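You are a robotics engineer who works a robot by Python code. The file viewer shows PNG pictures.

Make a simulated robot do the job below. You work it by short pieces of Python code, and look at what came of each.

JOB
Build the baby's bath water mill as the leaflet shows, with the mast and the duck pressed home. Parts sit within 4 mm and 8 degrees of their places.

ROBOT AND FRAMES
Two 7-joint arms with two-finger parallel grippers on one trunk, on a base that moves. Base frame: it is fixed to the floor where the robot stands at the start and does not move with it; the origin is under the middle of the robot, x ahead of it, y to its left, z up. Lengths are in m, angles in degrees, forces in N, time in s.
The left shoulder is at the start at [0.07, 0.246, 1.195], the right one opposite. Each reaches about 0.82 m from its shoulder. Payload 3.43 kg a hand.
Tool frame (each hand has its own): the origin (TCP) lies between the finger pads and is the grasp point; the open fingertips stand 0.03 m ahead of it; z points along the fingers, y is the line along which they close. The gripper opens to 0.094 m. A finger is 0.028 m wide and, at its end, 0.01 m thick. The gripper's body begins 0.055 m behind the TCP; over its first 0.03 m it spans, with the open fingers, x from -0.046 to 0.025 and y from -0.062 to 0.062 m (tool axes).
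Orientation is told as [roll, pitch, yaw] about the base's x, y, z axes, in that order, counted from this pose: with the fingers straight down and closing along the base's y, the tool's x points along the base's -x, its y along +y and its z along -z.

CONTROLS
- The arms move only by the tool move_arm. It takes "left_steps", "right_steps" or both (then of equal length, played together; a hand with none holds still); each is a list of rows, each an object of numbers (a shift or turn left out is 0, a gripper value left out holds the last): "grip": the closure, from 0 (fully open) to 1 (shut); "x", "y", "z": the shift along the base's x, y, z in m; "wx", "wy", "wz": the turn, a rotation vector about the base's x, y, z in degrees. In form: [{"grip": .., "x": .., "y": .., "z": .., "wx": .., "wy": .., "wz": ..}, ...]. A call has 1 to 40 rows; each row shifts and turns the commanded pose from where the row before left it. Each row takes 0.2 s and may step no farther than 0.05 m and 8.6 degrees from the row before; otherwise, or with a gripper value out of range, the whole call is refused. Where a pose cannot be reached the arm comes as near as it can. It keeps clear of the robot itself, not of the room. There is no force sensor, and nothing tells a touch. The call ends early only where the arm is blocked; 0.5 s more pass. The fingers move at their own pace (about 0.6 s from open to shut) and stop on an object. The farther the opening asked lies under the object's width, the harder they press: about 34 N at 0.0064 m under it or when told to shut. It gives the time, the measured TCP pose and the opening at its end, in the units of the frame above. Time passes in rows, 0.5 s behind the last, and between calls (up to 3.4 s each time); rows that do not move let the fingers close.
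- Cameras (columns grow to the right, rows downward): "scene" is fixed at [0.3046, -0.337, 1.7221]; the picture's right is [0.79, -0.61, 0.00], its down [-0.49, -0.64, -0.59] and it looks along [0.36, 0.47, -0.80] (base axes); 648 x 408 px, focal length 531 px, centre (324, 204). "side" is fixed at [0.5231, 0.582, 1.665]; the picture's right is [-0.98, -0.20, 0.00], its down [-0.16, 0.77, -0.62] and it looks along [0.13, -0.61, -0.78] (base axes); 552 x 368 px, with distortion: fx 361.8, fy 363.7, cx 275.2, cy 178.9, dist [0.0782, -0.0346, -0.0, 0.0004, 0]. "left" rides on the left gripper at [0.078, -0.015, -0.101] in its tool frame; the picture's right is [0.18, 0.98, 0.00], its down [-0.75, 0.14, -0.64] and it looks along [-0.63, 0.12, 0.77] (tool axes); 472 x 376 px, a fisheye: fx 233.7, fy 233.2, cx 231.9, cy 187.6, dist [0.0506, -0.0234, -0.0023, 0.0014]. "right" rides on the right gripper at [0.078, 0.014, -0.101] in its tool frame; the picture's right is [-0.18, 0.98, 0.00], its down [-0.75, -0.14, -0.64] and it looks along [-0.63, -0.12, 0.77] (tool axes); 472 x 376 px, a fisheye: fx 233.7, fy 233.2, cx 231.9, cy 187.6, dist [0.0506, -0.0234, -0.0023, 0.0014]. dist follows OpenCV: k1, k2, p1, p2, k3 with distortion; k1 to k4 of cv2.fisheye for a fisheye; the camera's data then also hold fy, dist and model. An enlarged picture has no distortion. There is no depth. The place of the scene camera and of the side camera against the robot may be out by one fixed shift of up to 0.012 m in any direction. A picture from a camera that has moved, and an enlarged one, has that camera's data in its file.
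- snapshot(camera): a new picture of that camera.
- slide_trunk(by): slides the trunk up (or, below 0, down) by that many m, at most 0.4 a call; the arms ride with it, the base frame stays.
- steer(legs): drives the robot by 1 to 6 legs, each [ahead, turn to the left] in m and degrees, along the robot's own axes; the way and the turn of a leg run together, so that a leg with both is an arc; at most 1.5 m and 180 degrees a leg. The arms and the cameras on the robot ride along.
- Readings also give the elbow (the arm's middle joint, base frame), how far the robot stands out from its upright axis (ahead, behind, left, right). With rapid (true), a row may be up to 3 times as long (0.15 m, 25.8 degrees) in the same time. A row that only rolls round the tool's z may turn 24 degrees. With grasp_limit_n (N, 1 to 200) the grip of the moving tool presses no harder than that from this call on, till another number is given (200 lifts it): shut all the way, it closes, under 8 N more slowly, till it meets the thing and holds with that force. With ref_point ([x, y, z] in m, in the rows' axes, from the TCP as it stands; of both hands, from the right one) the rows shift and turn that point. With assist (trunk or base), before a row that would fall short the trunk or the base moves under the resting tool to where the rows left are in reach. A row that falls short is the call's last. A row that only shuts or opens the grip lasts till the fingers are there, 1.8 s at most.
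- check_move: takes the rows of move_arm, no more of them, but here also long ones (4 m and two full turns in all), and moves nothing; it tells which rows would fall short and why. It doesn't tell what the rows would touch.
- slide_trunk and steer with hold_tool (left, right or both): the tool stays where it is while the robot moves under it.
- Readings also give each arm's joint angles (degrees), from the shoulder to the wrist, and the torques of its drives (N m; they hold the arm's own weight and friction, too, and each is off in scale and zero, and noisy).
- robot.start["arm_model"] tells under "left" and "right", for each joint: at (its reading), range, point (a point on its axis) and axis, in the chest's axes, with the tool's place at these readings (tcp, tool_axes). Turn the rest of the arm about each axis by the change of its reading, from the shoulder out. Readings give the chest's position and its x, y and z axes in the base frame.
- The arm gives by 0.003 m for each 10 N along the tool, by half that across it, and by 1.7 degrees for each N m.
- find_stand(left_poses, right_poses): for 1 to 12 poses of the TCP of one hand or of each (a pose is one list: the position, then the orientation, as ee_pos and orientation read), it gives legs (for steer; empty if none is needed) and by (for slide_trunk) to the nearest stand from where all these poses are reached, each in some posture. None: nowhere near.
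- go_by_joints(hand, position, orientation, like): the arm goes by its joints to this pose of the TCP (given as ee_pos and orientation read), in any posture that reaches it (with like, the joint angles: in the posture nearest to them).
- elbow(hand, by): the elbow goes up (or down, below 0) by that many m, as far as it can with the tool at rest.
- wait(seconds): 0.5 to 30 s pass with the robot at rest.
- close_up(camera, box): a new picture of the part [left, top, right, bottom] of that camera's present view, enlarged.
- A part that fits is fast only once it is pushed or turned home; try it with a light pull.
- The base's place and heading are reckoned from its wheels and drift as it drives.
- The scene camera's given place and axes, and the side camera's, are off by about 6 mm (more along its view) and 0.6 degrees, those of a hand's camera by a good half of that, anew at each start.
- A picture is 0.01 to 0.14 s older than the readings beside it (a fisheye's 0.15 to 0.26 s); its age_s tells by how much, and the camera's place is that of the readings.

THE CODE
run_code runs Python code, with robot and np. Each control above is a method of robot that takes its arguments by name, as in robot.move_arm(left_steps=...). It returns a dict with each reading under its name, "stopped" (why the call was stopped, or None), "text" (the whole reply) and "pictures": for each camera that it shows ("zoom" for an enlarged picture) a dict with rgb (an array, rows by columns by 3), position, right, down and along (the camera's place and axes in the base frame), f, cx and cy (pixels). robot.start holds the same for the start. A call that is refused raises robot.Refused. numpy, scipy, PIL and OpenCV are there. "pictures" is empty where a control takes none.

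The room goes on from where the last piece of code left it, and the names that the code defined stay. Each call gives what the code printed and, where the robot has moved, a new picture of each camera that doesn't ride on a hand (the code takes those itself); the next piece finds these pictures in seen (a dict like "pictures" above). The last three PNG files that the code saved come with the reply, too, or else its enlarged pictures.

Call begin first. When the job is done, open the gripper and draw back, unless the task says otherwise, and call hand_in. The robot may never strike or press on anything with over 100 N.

Request:
begin()

```text
The code runs in /workdir/runs/start0.
t: 0.0
left_ee_pos: [0.5016, 0.2068, 1.1085]
left_orientation: [0.0, 0.0, 0.0]
left_width: 0.0939
left_joint angles: [157.3, 6.2, 10.8, 100.8, 7.2, -68.4, 32.6]
left_joint torques: [11.05, 0.86, 1.65, -6.05, 0.02, 0.26, 0.19]
left_elbow: [0.2082, 0.273, 1.4509]
right_ee_pos: [0.3364, -0.1258, 1.2001]
right_orientation: [-0.1, 0.0, -0.2]
right_width: 0.094
right_joint angles: [149.1, 44.9, 66.9, 123.3, 100.9, 106.5, -144.9]
right_joint torques: [8.47, -2.03, 6.18, -5.62, 0.04, 0.09, -0.06]
right_elbow: [0.1961, -0.4305, 1.3792]
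trunk travel left (down, up): [-0.775, 0.065]
robot x, y, heading: [-0.003, 0.0017, -0.2]
stands out: [0.559, 0.272, 0.329, 0.504]
chest position: [-0.0008, 0.001, 1.1952]
chest axes: [[1.0, 0.0, -0.0001], [0.0, 1.0, 0.0], [0.0001, 0.0, 1.0]]
at 0 s; pictures: scene, side
```

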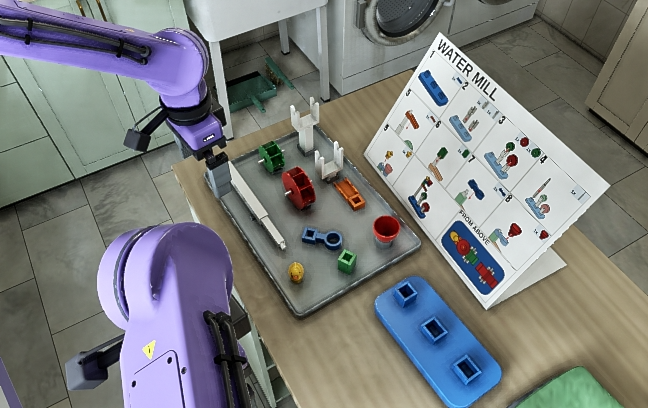

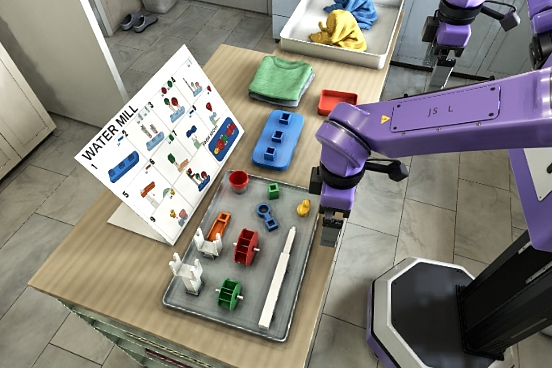

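```python
from PIL import Image
import cv2, json
print(robot.start.keys())
print(robot.start['arm_model'])
def save(p,name):
    Image.fromarray(np.asarray(p['rgb']).astype(np.uint8)).save(name)
r=robot.close_up(camera='scene',box=[360,25,615,315])
print(r['text'])
p=r['pictures']['zoom']; print(p['rgb'].shape, {k:v for k,v in p.items() if k!='rgb'})
save(p,'leaf.png')
r=robot.close_up(camera='scene',box=[195,85,435,325]); save(r['pictures']['zoom'],'tray.png')
r=robot.close_up(camera='side',box=[150,160,330,350]); save(r['pictures']['zoom'],'tray2.png')
```

```text
dict_keys(['stopped', 'text', 't', 'left_ee_pos', 'left_orientation', 'left_width', 'left_joint angles', 'left_joint torques', 'left_elbow', 'right_ee_pos', 'right_orientation', 'right_width', 'right_joint angles', 'right_joint torques', 'right_elbow', 'trunk travel left (down, up)', 'robot x, y, heading', 'stands out', 'chest position', 'chest axes', 'pictures', 'arm_model'])
{'left': {'at': [157.3, 6.24, 10.8, 100.78, 7.19, -68.44, 32.62], 'range': [[-66.0, 170.0], [-23.0, 147.0], [-147.0, 147.0], [2.0, 144.0], [-164.0, 164.0], [-164.0, 164.0], [-172.0, 172.0]], 'point': [[0.0699, 0.1771, 0.0001], [0.0699, 0.2463, 0.0001], [0.1032, 0.2558, 0.0797], [0.208, 0.2723, 0.2549], [0.3127, 0.2526, 0.2234], [0.5006, 0.2064, 0.1039], [0.5006, 0.2064, 0.0489]], 'axis': [[0.0, -1.0, 0.0], [-0.9226, 0.0, 0.3857], [-0.3835, -0.1087, -0.9171], [0.1317, 0.9765, -0.1708], [-0.8262, 0.2033, 0.5254], [-0.467, -0.7294, 0.4998], [-0.0005, -0.0002, 1.0]], 'slides': [False, False, False, False, False, False, False], 'tcp': [0.5007, 0.2064, -0.0861], 'tool_axes': [[-1.0, 0.0, -0.0005], [0.0, 1.0, 0.0002], [0.0005, 0.0002, -1.0]]}, 'right': {'at': [149.05, 44.9, 66.92, 123.3, 100.87, 106.51, -144.89], 'range': [[-66.0, 170.0], [-23.0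, 147.0], [-147.0, 147.0], [2.0, 144.0], [-164.0, 164.0], [-164.0, 164.0], [-172.0, 172.0]], 'point': [[0.0699, -0.177, 0.0001], [0.0699, -0.2462, 0.0001], [0.1015, -0.3076, 0.0529], [0.1952, -0.4313, 0.1866], [0.2537, -0.3384, 0.2035], [0.3356, -0.1264, 0.1952], [0.3356, -0.1264, 0.1402]], 'axis': [[0.0, -1.0, 0.0], [0.8577, 0.0, -0.5141], [0.3642, -0.7058, 0.6076], [-0.6468, 0.2777, 0.7103], [0.3601, 0.9322, -0.0366], [-0.4972, 0.709, -0.5001], [0.0005, 0.0004, -1.0]], 'slides': [False, False, False, False, False, False, False], 'tcp': [0.3357, -0.1263, 0.0052], 'tool_axes': [[-1.0, 0.0009, -0.0005], [0.0009, 1.0, 0.0004], [0.0005, 0.0004, -1.0]]}}
1.41 times; it has an f, cx and cy of its own
(408, 648, 3) {'position': array([ 0.3046, -0.337 ,  1.7221]), 'right': array([ 0.7892, -0.6141,  0.    ]), 'down': array([-0.4942, -0.6351, -0.5936]), 'along': array([ 0.3646,  0.4685, -0.8047]), 'f': 747.2, 'cx': 192.2, 'cy': 251.8, 'age_s': 0.123}
at 0 s; pictures: leaf.png, tray.png, tray2.png
```

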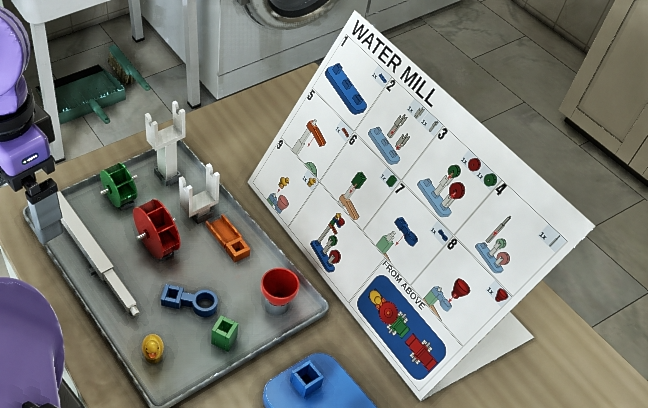

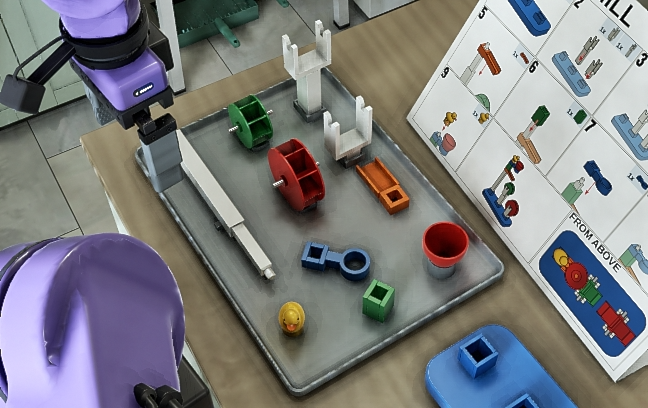

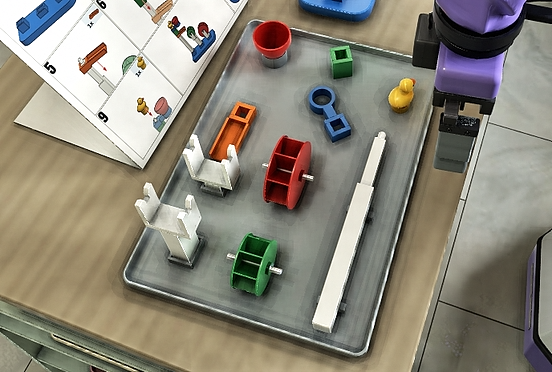

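```python
S=robot.start['pictures']['scene']
print({k:v for k,v in S.items() if k!='rgb'})
print({k:v for k,v in robot.start['pictures']['side'].items() if k!='rgb'})
def zoom(cam,box,name=None):
    p=robot.close_up(camera=cam,box=[int(b) for b in box])['pictures']['zoom']
    if name: save(p,name)
    return p
def z2s(p,S,uv):
    uv=np.array(uv,float)
    return (uv-[p['cx'],p['cy']])/p['f']*S['f']+[S['cx'],S['cy']]
# leaflet corners in scene px: TL, TR, BR, BL
corn=np.float32([[440,32],[610,186],[487,309],[364,152]])
W,H=1500,1200
Hm=cv2.getPerspectiveTransform(corn,np.float32([[0,0],[W,0],[W,H],[0,H]]))
out=np.zeros((H,W,3),np.uint8)
for x0 in range(360,615,100):
  for y0 in range(28,315,62):
    p=zoom('scene',[x0,y0,min(x0+108,648),y0+68])
    s=S['f']/p['f']
    A=np.array([[s,0,S['cx']-p['cx']*s],[0,s,S['cy']-p['cy']*s],[0,0,1]])
    w=cv2.warpPerspective(p['rgb'].astype(np.uint8),Hm@A,(W,H),flags=cv2.INTER_CUBIC)
    m=cv2.warpPerspective(np.ones(p['rgb'].shape[:2],np.uint8)*255,Hm@A,(W,H))>254
    m=cv2.erode(m.astype(np.uint8),np.ones((5,5)))>0
    out[m]=w[m]
Image.fromarray(out).save('leafrect.png')
```

```text
{'position': array([ 0.3046, -0.337 ,  1.7221]), 'right': array([ 0.7892, -0.6141,  0.    ]), 'down': array([-0.4942, -0.6351, -0.5936]), 'along': array([ 0.3646,  0.4685, -0.8047]), 'f': 531.1, 'cx': 324.0, 'cy': 204.0, 'age_s': 0.123}
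{'position': array([0.5231, 0.582 , 1.665 ]), 'right': array([-0.9791, -0.2034,  0.    ]), 'down': array([-0.1596,  0.7682, -0.62  ]), 'along': array([ 0.1261, -0.6071, -0.7846]), 'f': 361.8, 'cx': 275.2, 'cy': 178.9, 'fy': 363.7, 'dist': array([ 0.0782, -0.0346, -0.    ,  0.0004,  0.    ]), 'model': 'radial', 'age_s': 0.117}
at 0 s; pictures: leafrect.png
```

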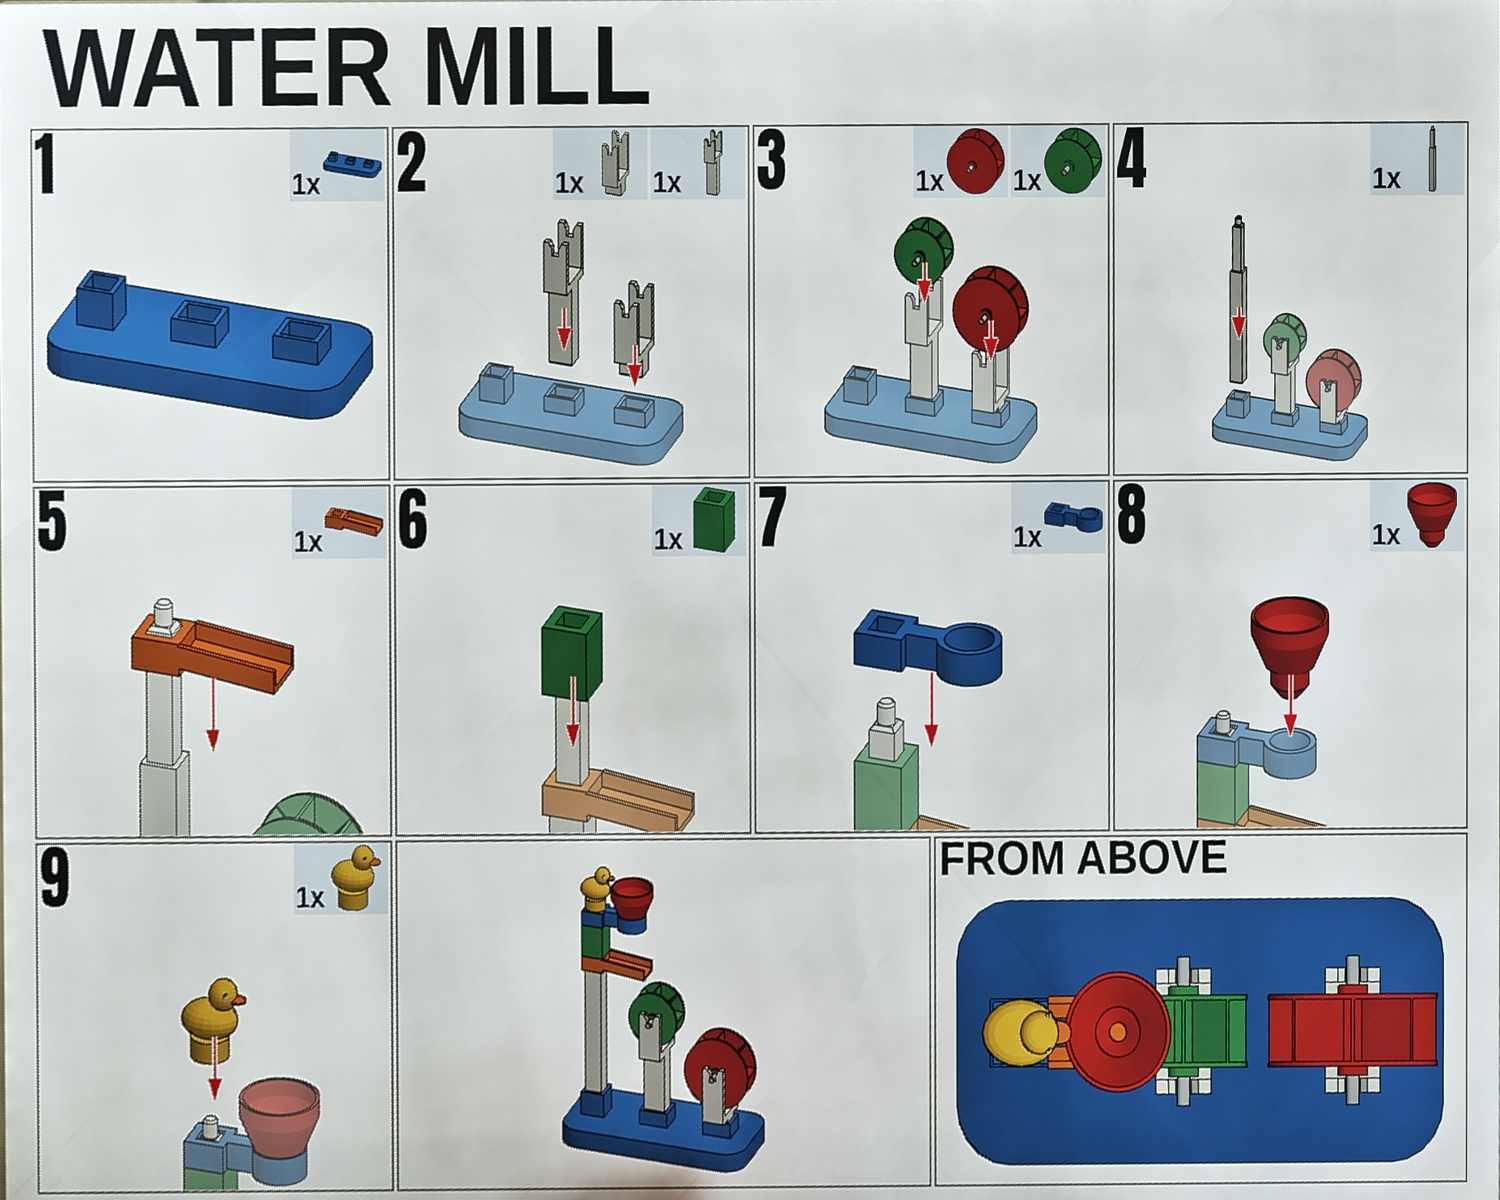

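```python
Z={}
Z['s1']=zoom('scene',[245,90,385,215],'a.png')
Z['s2']=zoom('scene',[270,190,420,290],'b.png')
Z['s3']=zoom('scene',[360,270,530,408],'c.png')
```

```text
at 0 s; pictures: a.png, b.png, c.png
```

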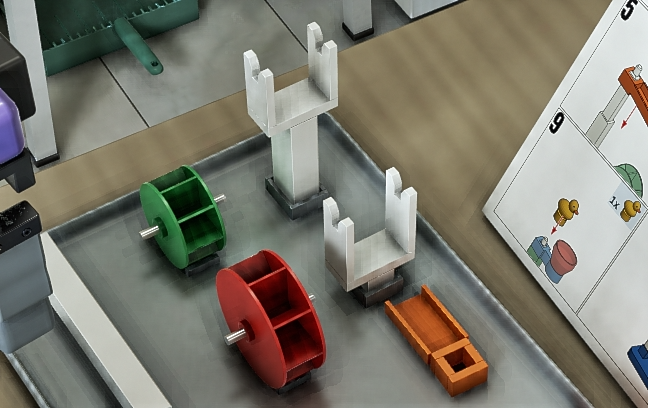

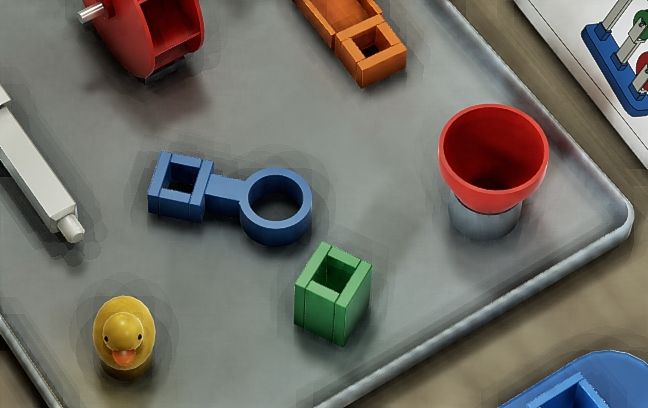

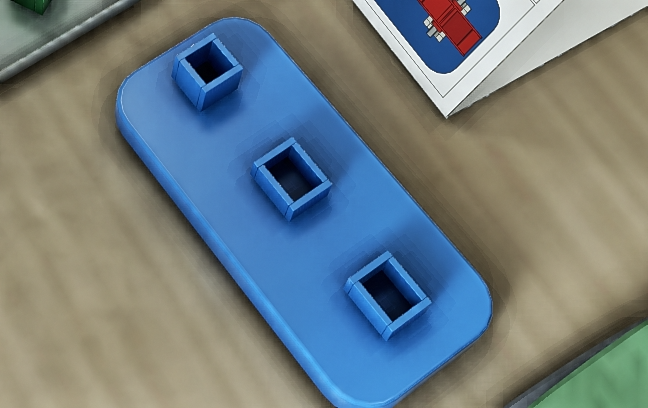

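```python
Z['d1']=zoom('side',[160,205,280,320],'a.png')
Z['d2']=zoom('side',[215,160,325,235],'b.png')
Z['d3']=zoom('side',[225,100,335,175],'c.png')
```

```text
at 0 s; pictures: a.png, b.png, c.png
```

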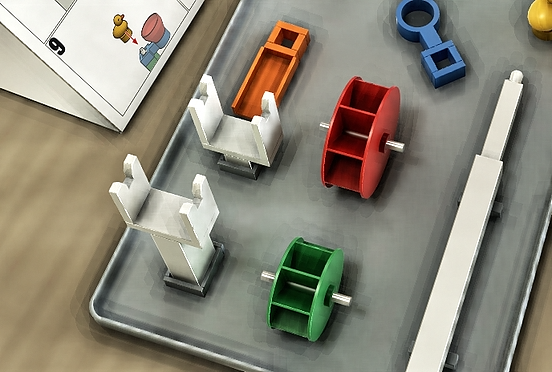

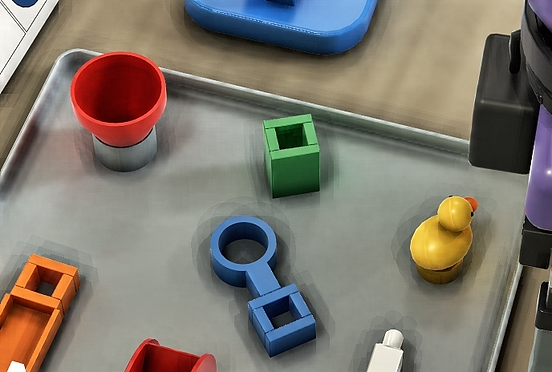

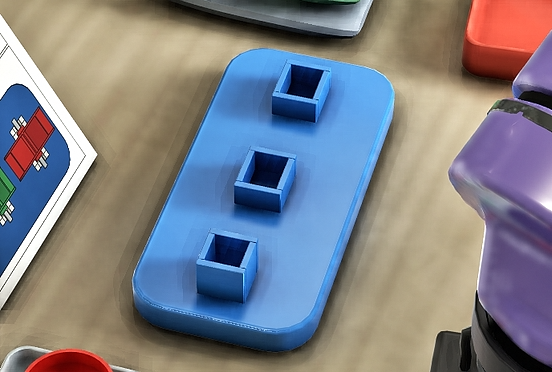

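```python
from scipy.spatial.transform import Rotation as Rot
from scipy.optimize import least_squares
np.set_printoptions(precision=4,suppress=True,linewidth=160)
def camR(p): return np.array([p['right'],p['down'],p['along']],float).T
def ray(p,uv):
    uv=np.array(uv,float); fy=p.get('fy',p['f'])
    K=np.array([[p['f'],0,p['cx']],[0,fy,p['cy']],[0,0,1]])
    m=p.get('model')
    if m is None: n=[(uv[0]-p['cx'])/p['f'],(uv[1]-p['cy'])/fy]
    elif m=='radial': n=cv2.undistortPoints(uv.reshape(1,1,2),K,np.array(p['dist'],float)).ravel()
    else: n=cv2.fisheye.undistortPoints(uv.reshape(1,1,2),K,np.array(p['dist'],float)).ravel()
    d=camR(p)@np.array([n[0],n[1],1.]); return np.array(p['position'],float),d/np.linalg.norm(d)
def proj(p,X):
    X=np.atleast_2d(np.array(X,float)); c=(X-np.array(p['position']))@camR(p)
    fy=p.get('fy',p['f']); m=p.get('model')
    x=c[:,0]/c[:,2]; y=c[:,1]/c[:,2]
    if m=='radial':
        k=p['dist']; r2=x*x+y*y; s=1+k[0]*r2+k[1]*r2**2+k[4]*r2**3
        x,y=x*s+2*k[2]*x*y+k[3]*(r2+2*x*x),y*s+k[2]*(r2+2*y*y)+2*k[3]*x*y
    elif m is not None:
        k=p['dist']; r=np.hypot(c[:,0],c[:,1])+1e-12; th=np.arctan2(r,c[:,2]); td=th*(1+k[0]*th**2+k[1]*th**4+k[2]*th**6+k[3]*th**8)
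        x=c[:,0]/r*td; y=c[:,1]/r*td
    return np.stack([x*p['f']+p['cx'],y*fy+p['cy']],1)
def tri(obs):
    A=np.zeros((3,3));b=np.zeros(3);rs=[]
    for p,uv in obs:
        o,d=ray(p,uv);M=np.eye(3)-np.outer(d,d);A+=M;b+=M@o;rs.append((o,M))
    X=np.linalg.solve(A,b); return X,np.array([np.linalg.norm(M@(X-o)) for o,M in rs])
def onz(p,uv,z):
    o,d=ray(p,uv); return o+d*(z-o[2])/d[2]
for n,a,b in [('mastsock',('s3',(208,58)),('d3',(227,250))),('midsock',('s3',(292,174)),('d3',(266,168))),('endsock',('s3',(388,290)),('d3',(302,79))),
  ('spacer',('s2',(334,271)),('d2',(290,134))),('funnel',('s2',(493,148)),('d2',(117,88))),('ring',('s2',(275,196)),('d2',(243,240))),('holdsq',('s2',(181,178)),('d2',(282,312))),
  ('mast tip',('s2',(76,236)),('d2',(393,335))),('duckhead',('s2',(123,332)),('d2',(455,213))),('chutehole',('s1',(459,360)),('d1',(287,36))),
  ('redaxle',('s1',(228,340)),('d1',(404,147))),('redaxle2',('s1',(314,297)),('d1',(320,125))),('greenaxle',('s1',(142,235)),('d1',(350,301))),('greenaxle2',('s1',(225,197)),('d1',(263,275))),
  ('tallfork',('s1',(313,24)),('d1',(131,156))),('shortfork',('s1',(392,170)),('d1',(208,76)))]:
    print(n,*tri([(Z[a[0]],a[1]),(Z[b[0]],b[1])]))
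L0=robot.snapshot(camera='left')['pictures']['left']; R0=robot.snapshot(camera='right')['pictures']['right']
print({k:v for k,v in L0.items() if k!='rgb'})
save(L0,'a.png');save(R0,'b.png')
```

```text
mastsock [ 0.674  -0.0936  0.9139] [0.0043 0.0043]
midsock [ 0.6669 -0.1713  0.904 ] [0.0048 0.0048]
endsock [ 0.6599 -0.2491  0.9065] [0.005 0.005]
spacer [0.6419 0.022  0.9031] [0.0044 0.0044]
funnel [0.7343 0.0217 0.917 ] [0.0054 0.0054]
ring [0.6546 0.0788 0.8821] [0.0046 0.0046]
holdsq [0.6268 0.1149 0.879 ] [0.0039 0.0039]
mast tip [0.5694 0.1178 0.881 ] [0.0039 0.0039]
duckhead [0.5499 0.0538 0.9035] [0.0034 0.0034]
chutehole [0.7481 0.1211 0.8802] [0.0054 0.0054]
redaxle [0.6357 0.2051 0.9018] [0.0037 0.0037]
redaxle2 [0.6977 0.2005 0.9011] [0.0048 0.0048]
greenaxle [0.6466 0.3154 0.8892] [0.0038 0.0038]
greenaxle2 [0.7077 0.3102 0.8886] [0.0043 0.0043]
tallfork [0.7759 0.2991 1.0093] [0.007 0.007]
shortfork [0.7667 0.2109 0.9612] [0.0062 0.0062]
{'position': array([0.4226, 0.1911, 1.2104]), 'right': array([-0.1839,  0.9829, -0.0013]), 'down': array([0.7529, 0.1418, 0.6426]), 'along': array([ 0.6318,  0.1172, -0.7662]), 'f': 233.7, 'cx': 231.9, 'cy': 187.6, 'fy': 233.2, 'dist': array([ 0.0506, -0.0234, -0.0023,  0.0014]), 'model': 'fisheye', 'age_s': 0.18}
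at 0 s; pictures: a.png, b.png
```

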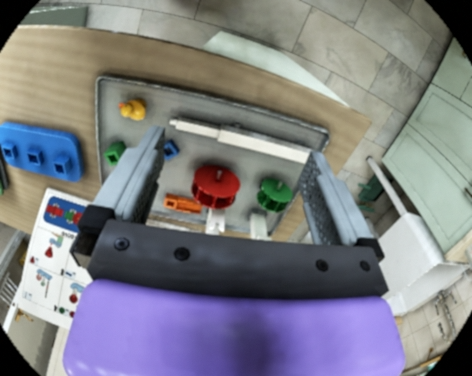

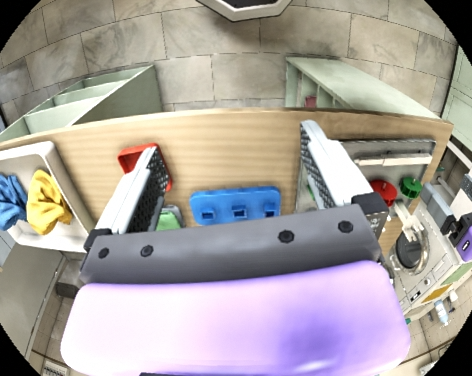

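```python
D=robot.start['pictures']['side']
print('table corner',tri([(S,(172,166)),(D,(300,368))]))
for uv in [(172,166),(235,300),(295,405)]: print('scene edge',onz(S,uv,0.86))
for uv in [(303,366),(350,220),(392,62),(28,284),(220,45)]: print('side edge',onz(D,uv,0.86))
print('leaf TL',tri([(S,(440,32)),(D,(74,157))]))
print('leaf TR',tri([(S,(610,186)),(D,(185,44))]))
print('leaf BR',tri([(S,(487,309)),(D,(244,131))]))
print('leaf BL',tri([(S,(364,152)),(D,(173,246))]))
print('tray',tri([(S,(300,317)),(D,(322,194))]),tri([(S,(420,243)),(D,(226,170))]))
for uv in [(163,300),(283,342)]: print('tray',onz(D,uv,0.87))
print(tri([(R0,(233,21)),(D,(367,340))]))
r=robot.find_stand(left_poses=[[0.765,0.30,0.96,0,0,0],[0.765,0.30,1.08,0,0,0],[0.66,-0.25,0.95,0,0,0],[0.66,-0.25,1.1,0,0,0],[0.674,-0.09,1.22,0,0,0],[0.55,0.05,0.89,0,0,0],[0.75,0.12,0.88,0,0,0]])
print(r['text'])
zoom('side',[340,200,552,368],'a.png')
```

```text
table corner (array([0.5022, 0.421 , 0.883 ]), array([0.006, 0.006]))
scene edge [0.5015 0.4431 0.86  ]
scene edge [0.4398 0.0946 0.86  ]
scene edge [ 0.4172 -0.1178  0.86  ]
side edge [0.5023 0.4102 0.86  ]
side edge [0.4351 0.052  0.86  ]
side edge [ 0.3386 -0.6705  0.86  ]
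side edge [1.1367 0.3663 0.86  ]
side edge [ 1.0013 -0.6511  0.86  ]
leaf TL (array([0.9974, 0.1948, 1.1236]), array([0.0077, 0.0077]))
leaf TR (array([ 0.9239, -0.2163,  1.1287]), array([0.0066, 0.0066]))
leaf BR (array([ 0.7796, -0.1949,  0.8712]), array([0.0046, 0.0046]))
leaf BL (array([0.85  , 0.2189, 0.866 ]), array([0.0032, 0.0032]))
tray (array([ 0.5129, -0.007 ,  0.87  ]), array([0.0035, 0.0035])) (array([ 0.7839, -0.0271,  0.8761]), array([0.0085, 0.0085]))
tray [0.8233 0.3466 0.87  ]
tray [0.5492 0.378  0.87  ]
(array([ 0.2046, -0.0787, -0.4002]), array([0.0556, 0.0556]))
legs: [[0.0, -33.7], [0.2704, 0.0], [0.0, 33.7]]
by: 0.0
at 0 s; pictures: scene, side, a.png
```

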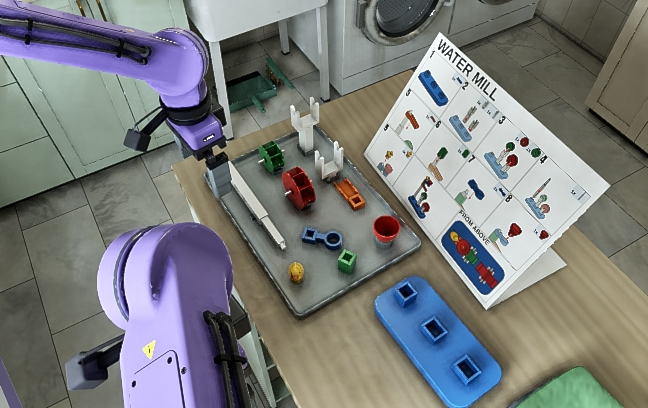

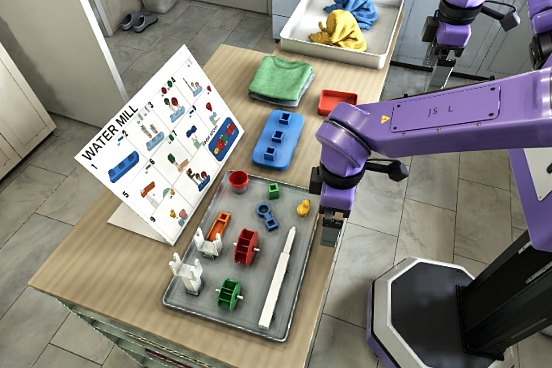

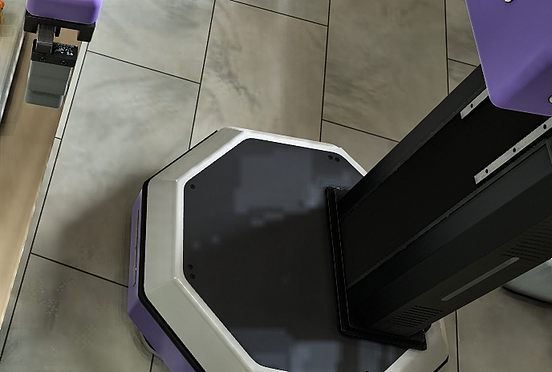

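```python
for uv in [(288,57),(153,66),(360,59),(287,107),(162,112)]: print(uv,onz(R0,uv,0.0))
for uv in [(233,21),(283,13),(200,3)]: print('base',onz(R0,uv,0.1),onz(R0,uv,0.2),onz(R0,uv,0.25))
for uv in [(373,284),(372,333),(410,258),(452,264)]: print('base side',onz(D,uv,0.2),onz(D,uv,0.27))
for uv in [(0,143),(233,109),(449,121)]: print('edge',onz(R0,uv,0.86))
zoom('right',[100,0,400,150],'a.png')
```

```text
(288, 57) [0.4878 0.1476 0.    ]
(153, 66) [ 0.3908 -0.5798  0.    ]
(360, 59) [ 0.5243  0.5762 -0.    ]
(287, 107) [0.7814 0.116  0.    ]
(162, 112) [ 0.6711 -0.6168  0.    ]
base [ 0.2543 -0.108   0.1   ] [ 0.2546 -0.1084  0.2   ] [ 0.2547 -0.1086  0.25  ]
base [0.2474 0.1298 0.1   ] [0.2482 0.1096 0.2   ] [0.2487 0.0995 0.25  ]
base [ 0.1346 -0.2391  0.1   ] [ 0.1448 -0.2286  0.2   ] [ 0.15   -0.2233  0.25  ]
base side [ 0.2472 -0.0912  0.2   ] [ 0.2604 -0.0591  0.27  ]
base side [0.2452 0.1036 0.2   ] [0.2585 0.1264 0.27  ]
base side [ 0.0951 -0.2434  0.2   ] [ 0.1156 -0.2039  0.27  ]
base side [-0.0769 -0.253   0.2   ] [-0.0483 -0.2131  0.27  ]
edge [ 0.3238 -0.8246  0.86  ]
edge [ 0.4219 -0.1419  0.86  ]
edge [0.501  0.4197 0.86  ]
at 0 s; pictures: a.png
```

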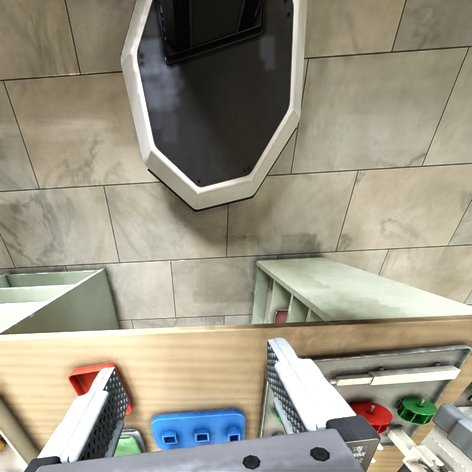

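```python
r=robot.move_arm(left_steps=[{'z':0.04,'x':-0.03}]*2)
r=robot.steer(legs=[[0,-30],[0.195,0],[0,22]])
print(r['text'])
```

```text
t: 6.6
left_ee_pos: [0.6361, 0.0522, 1.1891]
left_orientation: [0.1, 0.0, -7.1]
left_width: 0.0939
left_joint angles: [169.7, 23.1, 21.8, 108.3, -1.6, -85.8, 53.0]
left_joint torques: [8.32, -1.0, 3.51, -6.22, 0.03, 0.24, 0.08]
left_elbow: [0.3615, 0.2256, 1.4602]
right_ee_pos: [0.4915, -0.2665, 1.2]
right_orientation: [-0.1, 0.0, -7.1]
right_width: 0.094
right_joint angles: [149.0, 44.9, 67.0, 123.3, 100.9, 106.5, -144.9]
right_joint torques: [8.68, -1.24, 6.1, -5.48, -0.03, 0.11, -0.07]
right_elbow: [0.3123, -0.5523, 1.3826]
trunk travel left (down, up): [-0.775, 0.065]
robot x, y, heading: [0.1732, -0.1015, -6.9]
stands out: [0.501, 0.272, 0.422, 0.503]
chest position: [0.1742, -0.0998, 1.1948]
chest axes: [[0.9924, -0.1231, -0.0004], [0.1231, 0.9924, -0.0005], [0.0004, 0.0005, 1.0]]
at 7 s; pictures: scene, side
```

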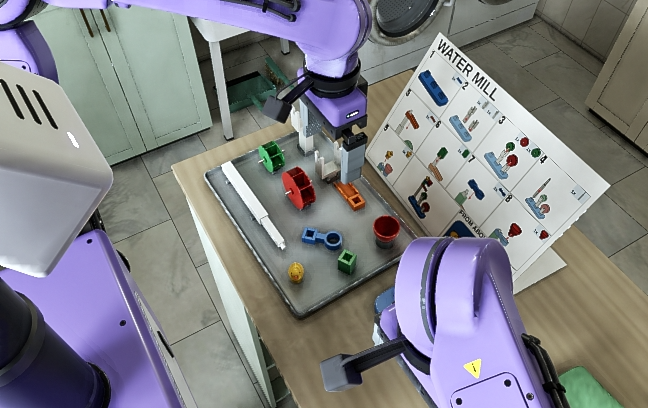

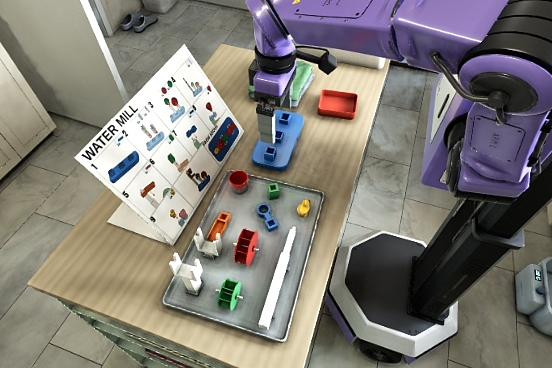

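```python
Rb=np.diag([-1.,1,-1])
def o2R(o): return Rot.from_euler('xyz',o,degrees=True).as_matrix()@Rb
def R2o(R): return Rot.from_matrix(R@Rb.T).as_euler('xyz',degrees=True)
ST={'r':r}
def upd(r):
    if 'left_ee_pos' in r: ST['r']=r
    return r
def pose(h): return np.array(ST['r'][h+'_ee_pos'],float),o2R(ST['r'][h+'_orientation'])
def rows_between(p0,R0_,p1,R1,step=0.04,astep=7,n=None):
    d=np.array(p1,float)-p0; w=Rot.from_matrix(R1@R0_.T).as_rotvec(degrees=True)
    if n is None: n=int(max(1,np.ceil(np.linalg.norm(d)/step),np.ceil(np.linalg.norm(w)/astep)))
    return [dict(x=float(d[0]/n),y=float(d[1]/n),z=float(d[2]/n),wx=float(w[0]/n),wy=float(w[1]/n),wz=float(w[2]/n)) for _ in range(n)]
def show(h):
    r=ST['r']; print(h,'t',r['t'],'pos',r[h+'_ee_pos'],'ori',r[h+'_orientation'],'w',r[h+'_width'],'q',r[h+'_joint angles'],'tau',r[h+'_joint torques'],'stopped',r['stopped'])
def do(h,rows,**kw):
    for i in range(0,len(rows),40):
        r=upd(robot.move_arm(**{h+'_steps':rows[i:i+40]},**kw))
        if r['stopped']: print('STOPPED',r['stopped']); break
    return r
def goto(h,p,o=None,step=0.04,astep=7,quiet=False,**kw):
    p0,R0_=pose(h); R1=R0_ if o is None else (o2R(o) if np.ndim(o)==1 else np.array(o))
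    r=do(h,rows_between(p0,R0_,p,R1,step,astep),**kw)
    if not quiet: show(h)
    return r
def chk(h,way):
    p0,R0_=pose(h); rows=[]
    for p,o in way:
        R1=o2R(o) if np.ndim(o)==1 else np.array(o)
        rows+=rows_between(p0,R0_,p,R1,n=1); p0,R0_=np.array(p,float),R1
    return robot.check_move(**{h+'_steps':rows})['text']
def snap(cam,name=None):
    p=robot.snapshot(camera=cam)['pictures'][cam]
    if name: save(p,name)
    return p
print(chk('right',[([0.45,-0.58,1.2],[0,0,-7])]))
r=goto('right',[0.45,-0.58,1.2],[0,0,-7])
print(r['text'])
r=goto('left',[0.64,-0.12,1.08],[0,0,-7])
L1=snap('left','a.png')
p=zoom('left',[130,60,340,230],'b.png'); print({k:v for k,v in p.items() if k!='rgb'}); print({k:v for k,v in L1.items() if k!='rgb'})
```

```text
right hand would fall short: row 1 (row 1: joint 1, 7 at its end (1 is at the shoulder); short by 0.172 m and 0.0 degrees; another posture of the arm reaches the last pose; with assist the robot looks for a place from which the rows are in reach)
right t 8.2 pos [0.4714, -0.4105, 1.1983] ori [0.0, 0.0, -7.1] w 0.094 q [169.6, 69.6, 43.9, 128.1, 82.3, 125.6, -172.7] tau [6.46, -7.74, 6.59, -4.48, 0.06, 0.05, -0.02] stopped None
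t: 8.2
left_ee_pos: [0.636, 0.0517, 1.1892]
left_orientation: [0.1, 0.0, -7.1]
left_width: 0.0939
left_joint angles: [169.8, 23.1, 21.8, 108.2, -1.5, -85.9, 53.0]
left_joint torques: [8.66, -1.94, 3.72, -6.05, 0.03, 0.28, 0.13]
left_elbow: [0.3611, 0.2261, 1.4575]
right_ee_pos: [0.4714, -0.4105, 1.1983]
right_orientation: [0.0, 0.0, -7.1]
right_width: 0.094
right_joint angles: [169.6, 69.6, 43.9, 128.1, 82.3, 125.6, -172.7]
right_joint torques: [6.46, -7.74, 6.59, -4.48, 0.06, 0.05, -0.02]
right_elbow: [0.2232, -0.6202, 1.3079]
right hand out of reach, approached as far as the arm can: row 4 (row 4: joint 1, 7 at its end (1 is at the shoulder); short by 0.014 m and 0.0 degrees)
right joints allow a turn about the tool's z of: [340.0, 0.0]
trunk travel left (down, up): [-0.775, 0.065]
robot x, y, heading: [0.1732, -0.1015, -6.9]
stands out: [0.5, 0.272, 0.422, 0.586]
chest position: [0.1736, -0.1007, 1.1944]
chest axes: [[0.9924, -0.123, -0.0004], [0.123, 0.9924, 0.0], [0.0004, 0.0, 1.0]]
left t 10.7 pos [0.6413, -0.1196, 1.079] ori [0.1, 0.0, -7.1] w 0.0939 q [148.8, -0.5, 34.4, 98.1, -1.9, -66.6, 60.0] tau [10.53, 5.02, 3.01, -5.95, 0.07, 0.22, 0.14] stopped None
{'position': array([ 0.5622, -0.1257,  1.1805]), 'right': array([-0.062 ,  0.9981, -0.0002]), 'down': array([0.765 , 0.0476, 0.6422]), 'along': array([ 0.641 ,  0.0396, -0.7665]), 'f': 445.8, 'cx': 227.7, 'cy': 336.3, 'age_s': 0.17}
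{'position': array([ 0.5622, -0.1257,  1.1805]), 'right': array([-0.062 ,  0.9981, -0.0002]), 'down': array([0.765 , 0.0476, 0.6422]), 'along': array([ 0.641 ,  0.0396, -0.7665]), 'f': 233.7, 'cx': 231.9, 'cy': 187.6, 'fy': 233.2, 'dist': array([ 0.0506, -0.0234, -0.0023,  0.0014]), 'model': 'fisheye', 'age_s': 0.17}
at 11 s; pictures: scene, side, a.png, b.png
```

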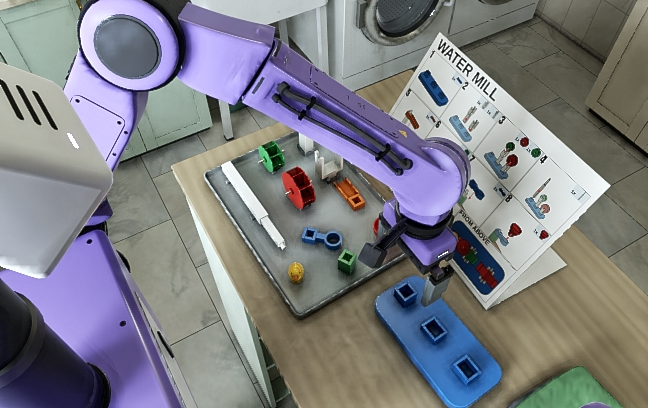

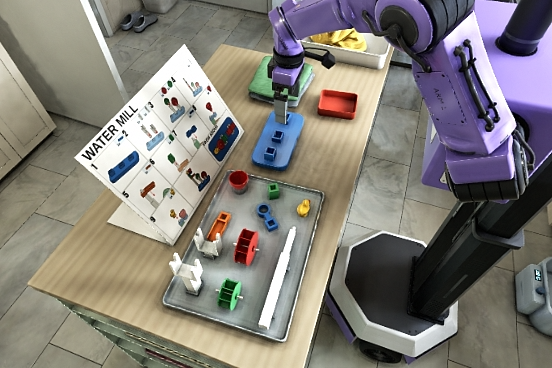

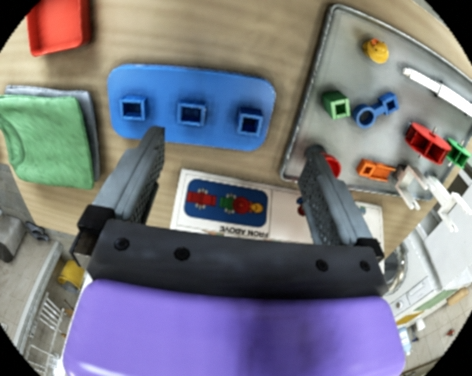

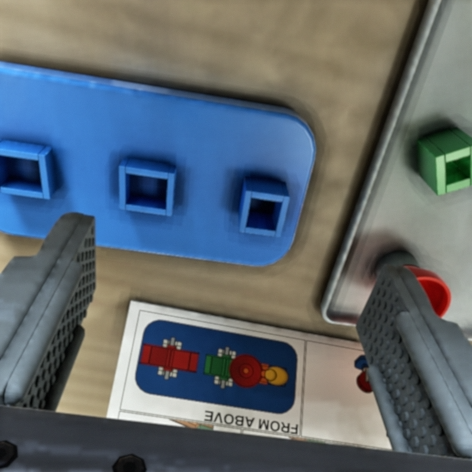

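```python
AM=robot.start['arm_model']
def chest():
    r=ST['r']; return np.array(r['chest position'],float),np.array(r['chest axes'],float).T
def fk(h,q,full=False):
    m=AM[h]; R=np.eye(3); t=np.zeros(3); pts=[]; axs=[]
    for i in range(7):
        a=np.array(m['axis'][i]);a=a/np.linalg.norm(a); p=np.array(m['point'][i])
        pts.append(R@p+t); axs.append(R@a)
        Ri=Rot.from_rotvec(a*np.radians(q[i]-m['at'][i])).as_matrix()
        t=R@(p-Ri@p)+t; R=R@Ri
    c,C=chest(); T=np.array(m['tool_axes']).T
    P=c+C@(R@np.array(m['tcp'])+t); RR=C@R@T
    if full: return P,RR,np.array([c+C@p for p in pts]),np.array([C@a for a in axs])
    return P,RR
def ik(h,p,R,q0,w=1e-3):
    lo,hi=np.array(AM[h]['range']).T; q0=np.clip(np.array(q0,float),lo+3.1,hi-3.1)
    def f(q):
        P,RR=fk(h,q); return np.r_[(P-p)*1000,Rot.from_matrix(RR@R.T).as_rotvec(degrees=True)*3,(q-q0)*w]
    s=least_squares(f,q0,bounds=(lo+3,hi-3)); return s.x,np.linalg.norm(s.fun[:6])
def Q(h): return np.array(ST['r'][h+'_joint angles'],float)
for h in ['left','right']:
    P,RR=fk(h,Q(h)); print(P,R2o(RR),pose(h)[0])
def do(h,rows,**kw):
    for i in range(0,len(rows),40):
        r=upd(robot.move_arm(**{h+'_steps':rows[i:i+40]},**kw))
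        ex=[l for l in r['text'].split('\n') if 'out of reach' in l or 'short' in l or 'block' in l]
        if r['stopped'] or ex: print('!!!',r['stopped'],ex); ST['bad']=True; break
        ST['bad']=False
    return r
cal=[([0.64,-0.17,1.02],[0,0,-7]),([0.62,-0.10,1.05],[0,-25,-7]),([0.62,-0.17,1.05],[-20,-15,-7]),([0.66,-0.12,1.03],[0,0,-50]),([0.66,-0.08,1.06],[15,-10,-40]),
 ([0.64,-0.12,1.05],[0,0,35]),([0.64,-0.02,1.08],[10,-15,20]),([0.62,0.05,1.08],[0,-20,-7]),([0.66,0.05,1.08],[0,10,-30]),([0.62,0.15,1.10],[0,-10,-7])]
print(chk('left',cal))
```

```text
[ 0.642  -0.1211  1.0795] [ 0.0289 -0.0486 -7.1355] [ 0.6413 -0.1196  1.079 ]
[ 0.4715 -0.4105  1.1988] [ 0.0171 -0.046  -7.1229] [ 0.471  -0.4103  1.1984]
every row is in reach
at 11 s; pictures: scene, side
```

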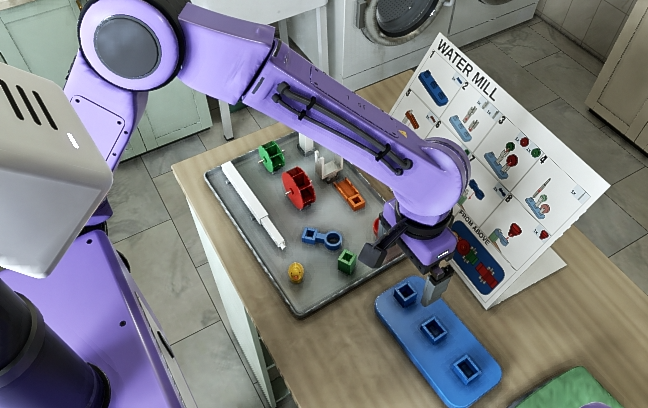

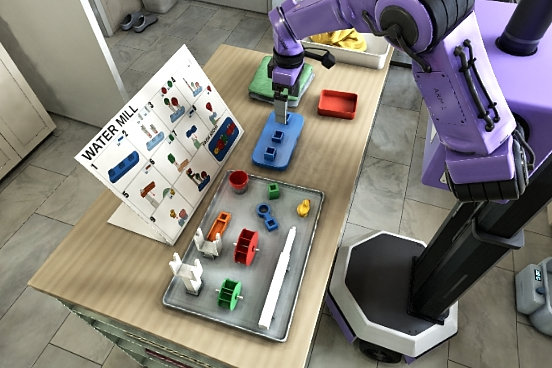

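```python
def look(cam,X,half,name=None,base=None):
    b=base if base is not None else (snap(cam) if cam in('left','right') else (S if cam=='scene' else D))
    u,v=proj(b,X)[0]; Hh,Ww=b['rgb'].shape[:2]
    hx=half if cam in('left','right') else half*Ww/Hh
    box=[max(0,round(u-hx)),max(0,round(v-half)),min(Ww,round(u+hx)),min(Hh,round(v+half))]
    p=zoom(cam,box,name); p['cam']=cam
    if cam in('left','right'): p['tcp']=pose(cam)
    return p
def mosaic(ims,name,cols=3,scale=1):
    ims=[np.asarray(i['rgb'] if isinstance(i,dict) else i).astype(np.uint8) for i in ims]
    h=max(i.shape[0] for i in ims); w=max(i.shape[1] for i in ims); rows=(len(ims)+cols-1)//cols
    M=np.zeros((rows*h,cols*w,3),np.uint8)
    for k,i in enumerate(ims): M[k//cols*h:k//cols*h+i.shape[0],k%cols*w:k%cols*w+i.shape[1]]=i
    if scale!=1: M=cv2.resize(M,None,fx=scale,fy=scale,interpolation=cv2.INTER_CUBIC)
    Image.fromarray(M).save(name)
SOCK0=[np.array([0.674,-0.0936,0.914]),np.array([0.667,-0.171,0.904]),np.array([0.660,-0.249,0.904])]
CAL=[]
for p,o in cal[:7]:
    goto('left',p,o); 
    if ST['bad']: break
    upd(robot.wait(seconds=0.5))
    b=snap('left'); b['tcp']=pose('left'); b['cam']='left'
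    CAL.append(dict(full=b,z=[look('left',X,40,base=b) for X in SOCK0]))
mosaic([c['full'] for c in CAL],'a.png',cols=4)
mosaic([z for c in CAL[:4] for z in c['z']],'b.png',cols=3)
mosaic([z for c in CAL[4:] for z in c['z']],'c.png',cols=3)
print([[z['f'] for z in c['z']] for c in CAL])
```

```text
left t 11.6 pos [0.6392, -0.1714, 1.0219] ori [0.2, 0.0, -7.0] w 0.0939 q [140.5, -10.1, 34.9, 91.7, -2.6, -60.5, 61.7] tau [11.32, 7.47, 2.79, -5.52, -0.07, 0.3, 0.08] stopped None
left t 13.5 pos [0.6187, -0.101, 1.0521] ori [-0.4, -25.0, -6.6] w 0.0939 q [166.5, -10.6, 31.5, 123.5, -26.9, -24.7, 69.1] tau [7.12, 6.61, 0.47, -5.53, -0.04, 0.28, 0.16] stopped None
left t 15.6 pos [0.6213, -0.1719, 1.0497] ori [-20.0, -15.2, -7.1] w 0.0939 q [148.7, 5.4, 37.8, 114.4, -24.3, -25.6, 57.2] tau [10.05, 4.96, 3.19, -5.07, -0.09, 0.6, 0.17] stopped None
left t 18.6 pos [0.6592, -0.117, 1.0289] ori [-0.1, 0.0, -50.1] w 0.0939 q [133.8, 8.4, 42.3, 96.3, -23.2, -67.3, 28.9] tau [12.69, 3.94, 4.71, -4.62, -0.06, 0.29, 0.15] stopped None
left t 20.4 pos [0.6591, -0.0793, 1.0616] ori [15.1, -10.4, -39.8] w 0.0939 q [151.1, 3.7, 34.9, 110.6, -35.0, -53.6, 46.3] tau [10.57, 4.23, 2.49, -5.23, -0.25, 0.27, 0.13] stopped None
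left t 23.7 pos [0.6391, -0.121, 1.0492] ori [0.1, 0.2, 35.0] w 0.0939 q [149.0, -6.4, 29.6, 99.4, 3.5, -60.0, 94.9] tau [11.37, 6.54, 1.75, -5.65, 0.02, 0.31, 0.1] stopped None
left t 25.7 pos [0.6407, -0.0208, 1.0814] ori [10.2, -14.9, 20.0] w 0.0939 q [162.2, -5.5, 24.2, 112.8, -10.8, -59.2, 86.2] tau [8.79, 4.68, 0.97, -5.92, -0.1, 0.08, 0.14] stopped None
[[1184.2, 1278.0, 1126.1], [1136.4, 992.7, 788.8], [995.0, 1165.2, 1151.4], [1160.6, 1268.7, 1193.9], [1078.7, 1031.5, 858.7], [1291.3, 1033.9, 714.4], [767.2, 305.0, 367.3]]
at 26 s; pictures: scene, side, a.png, b.png, c.png
```

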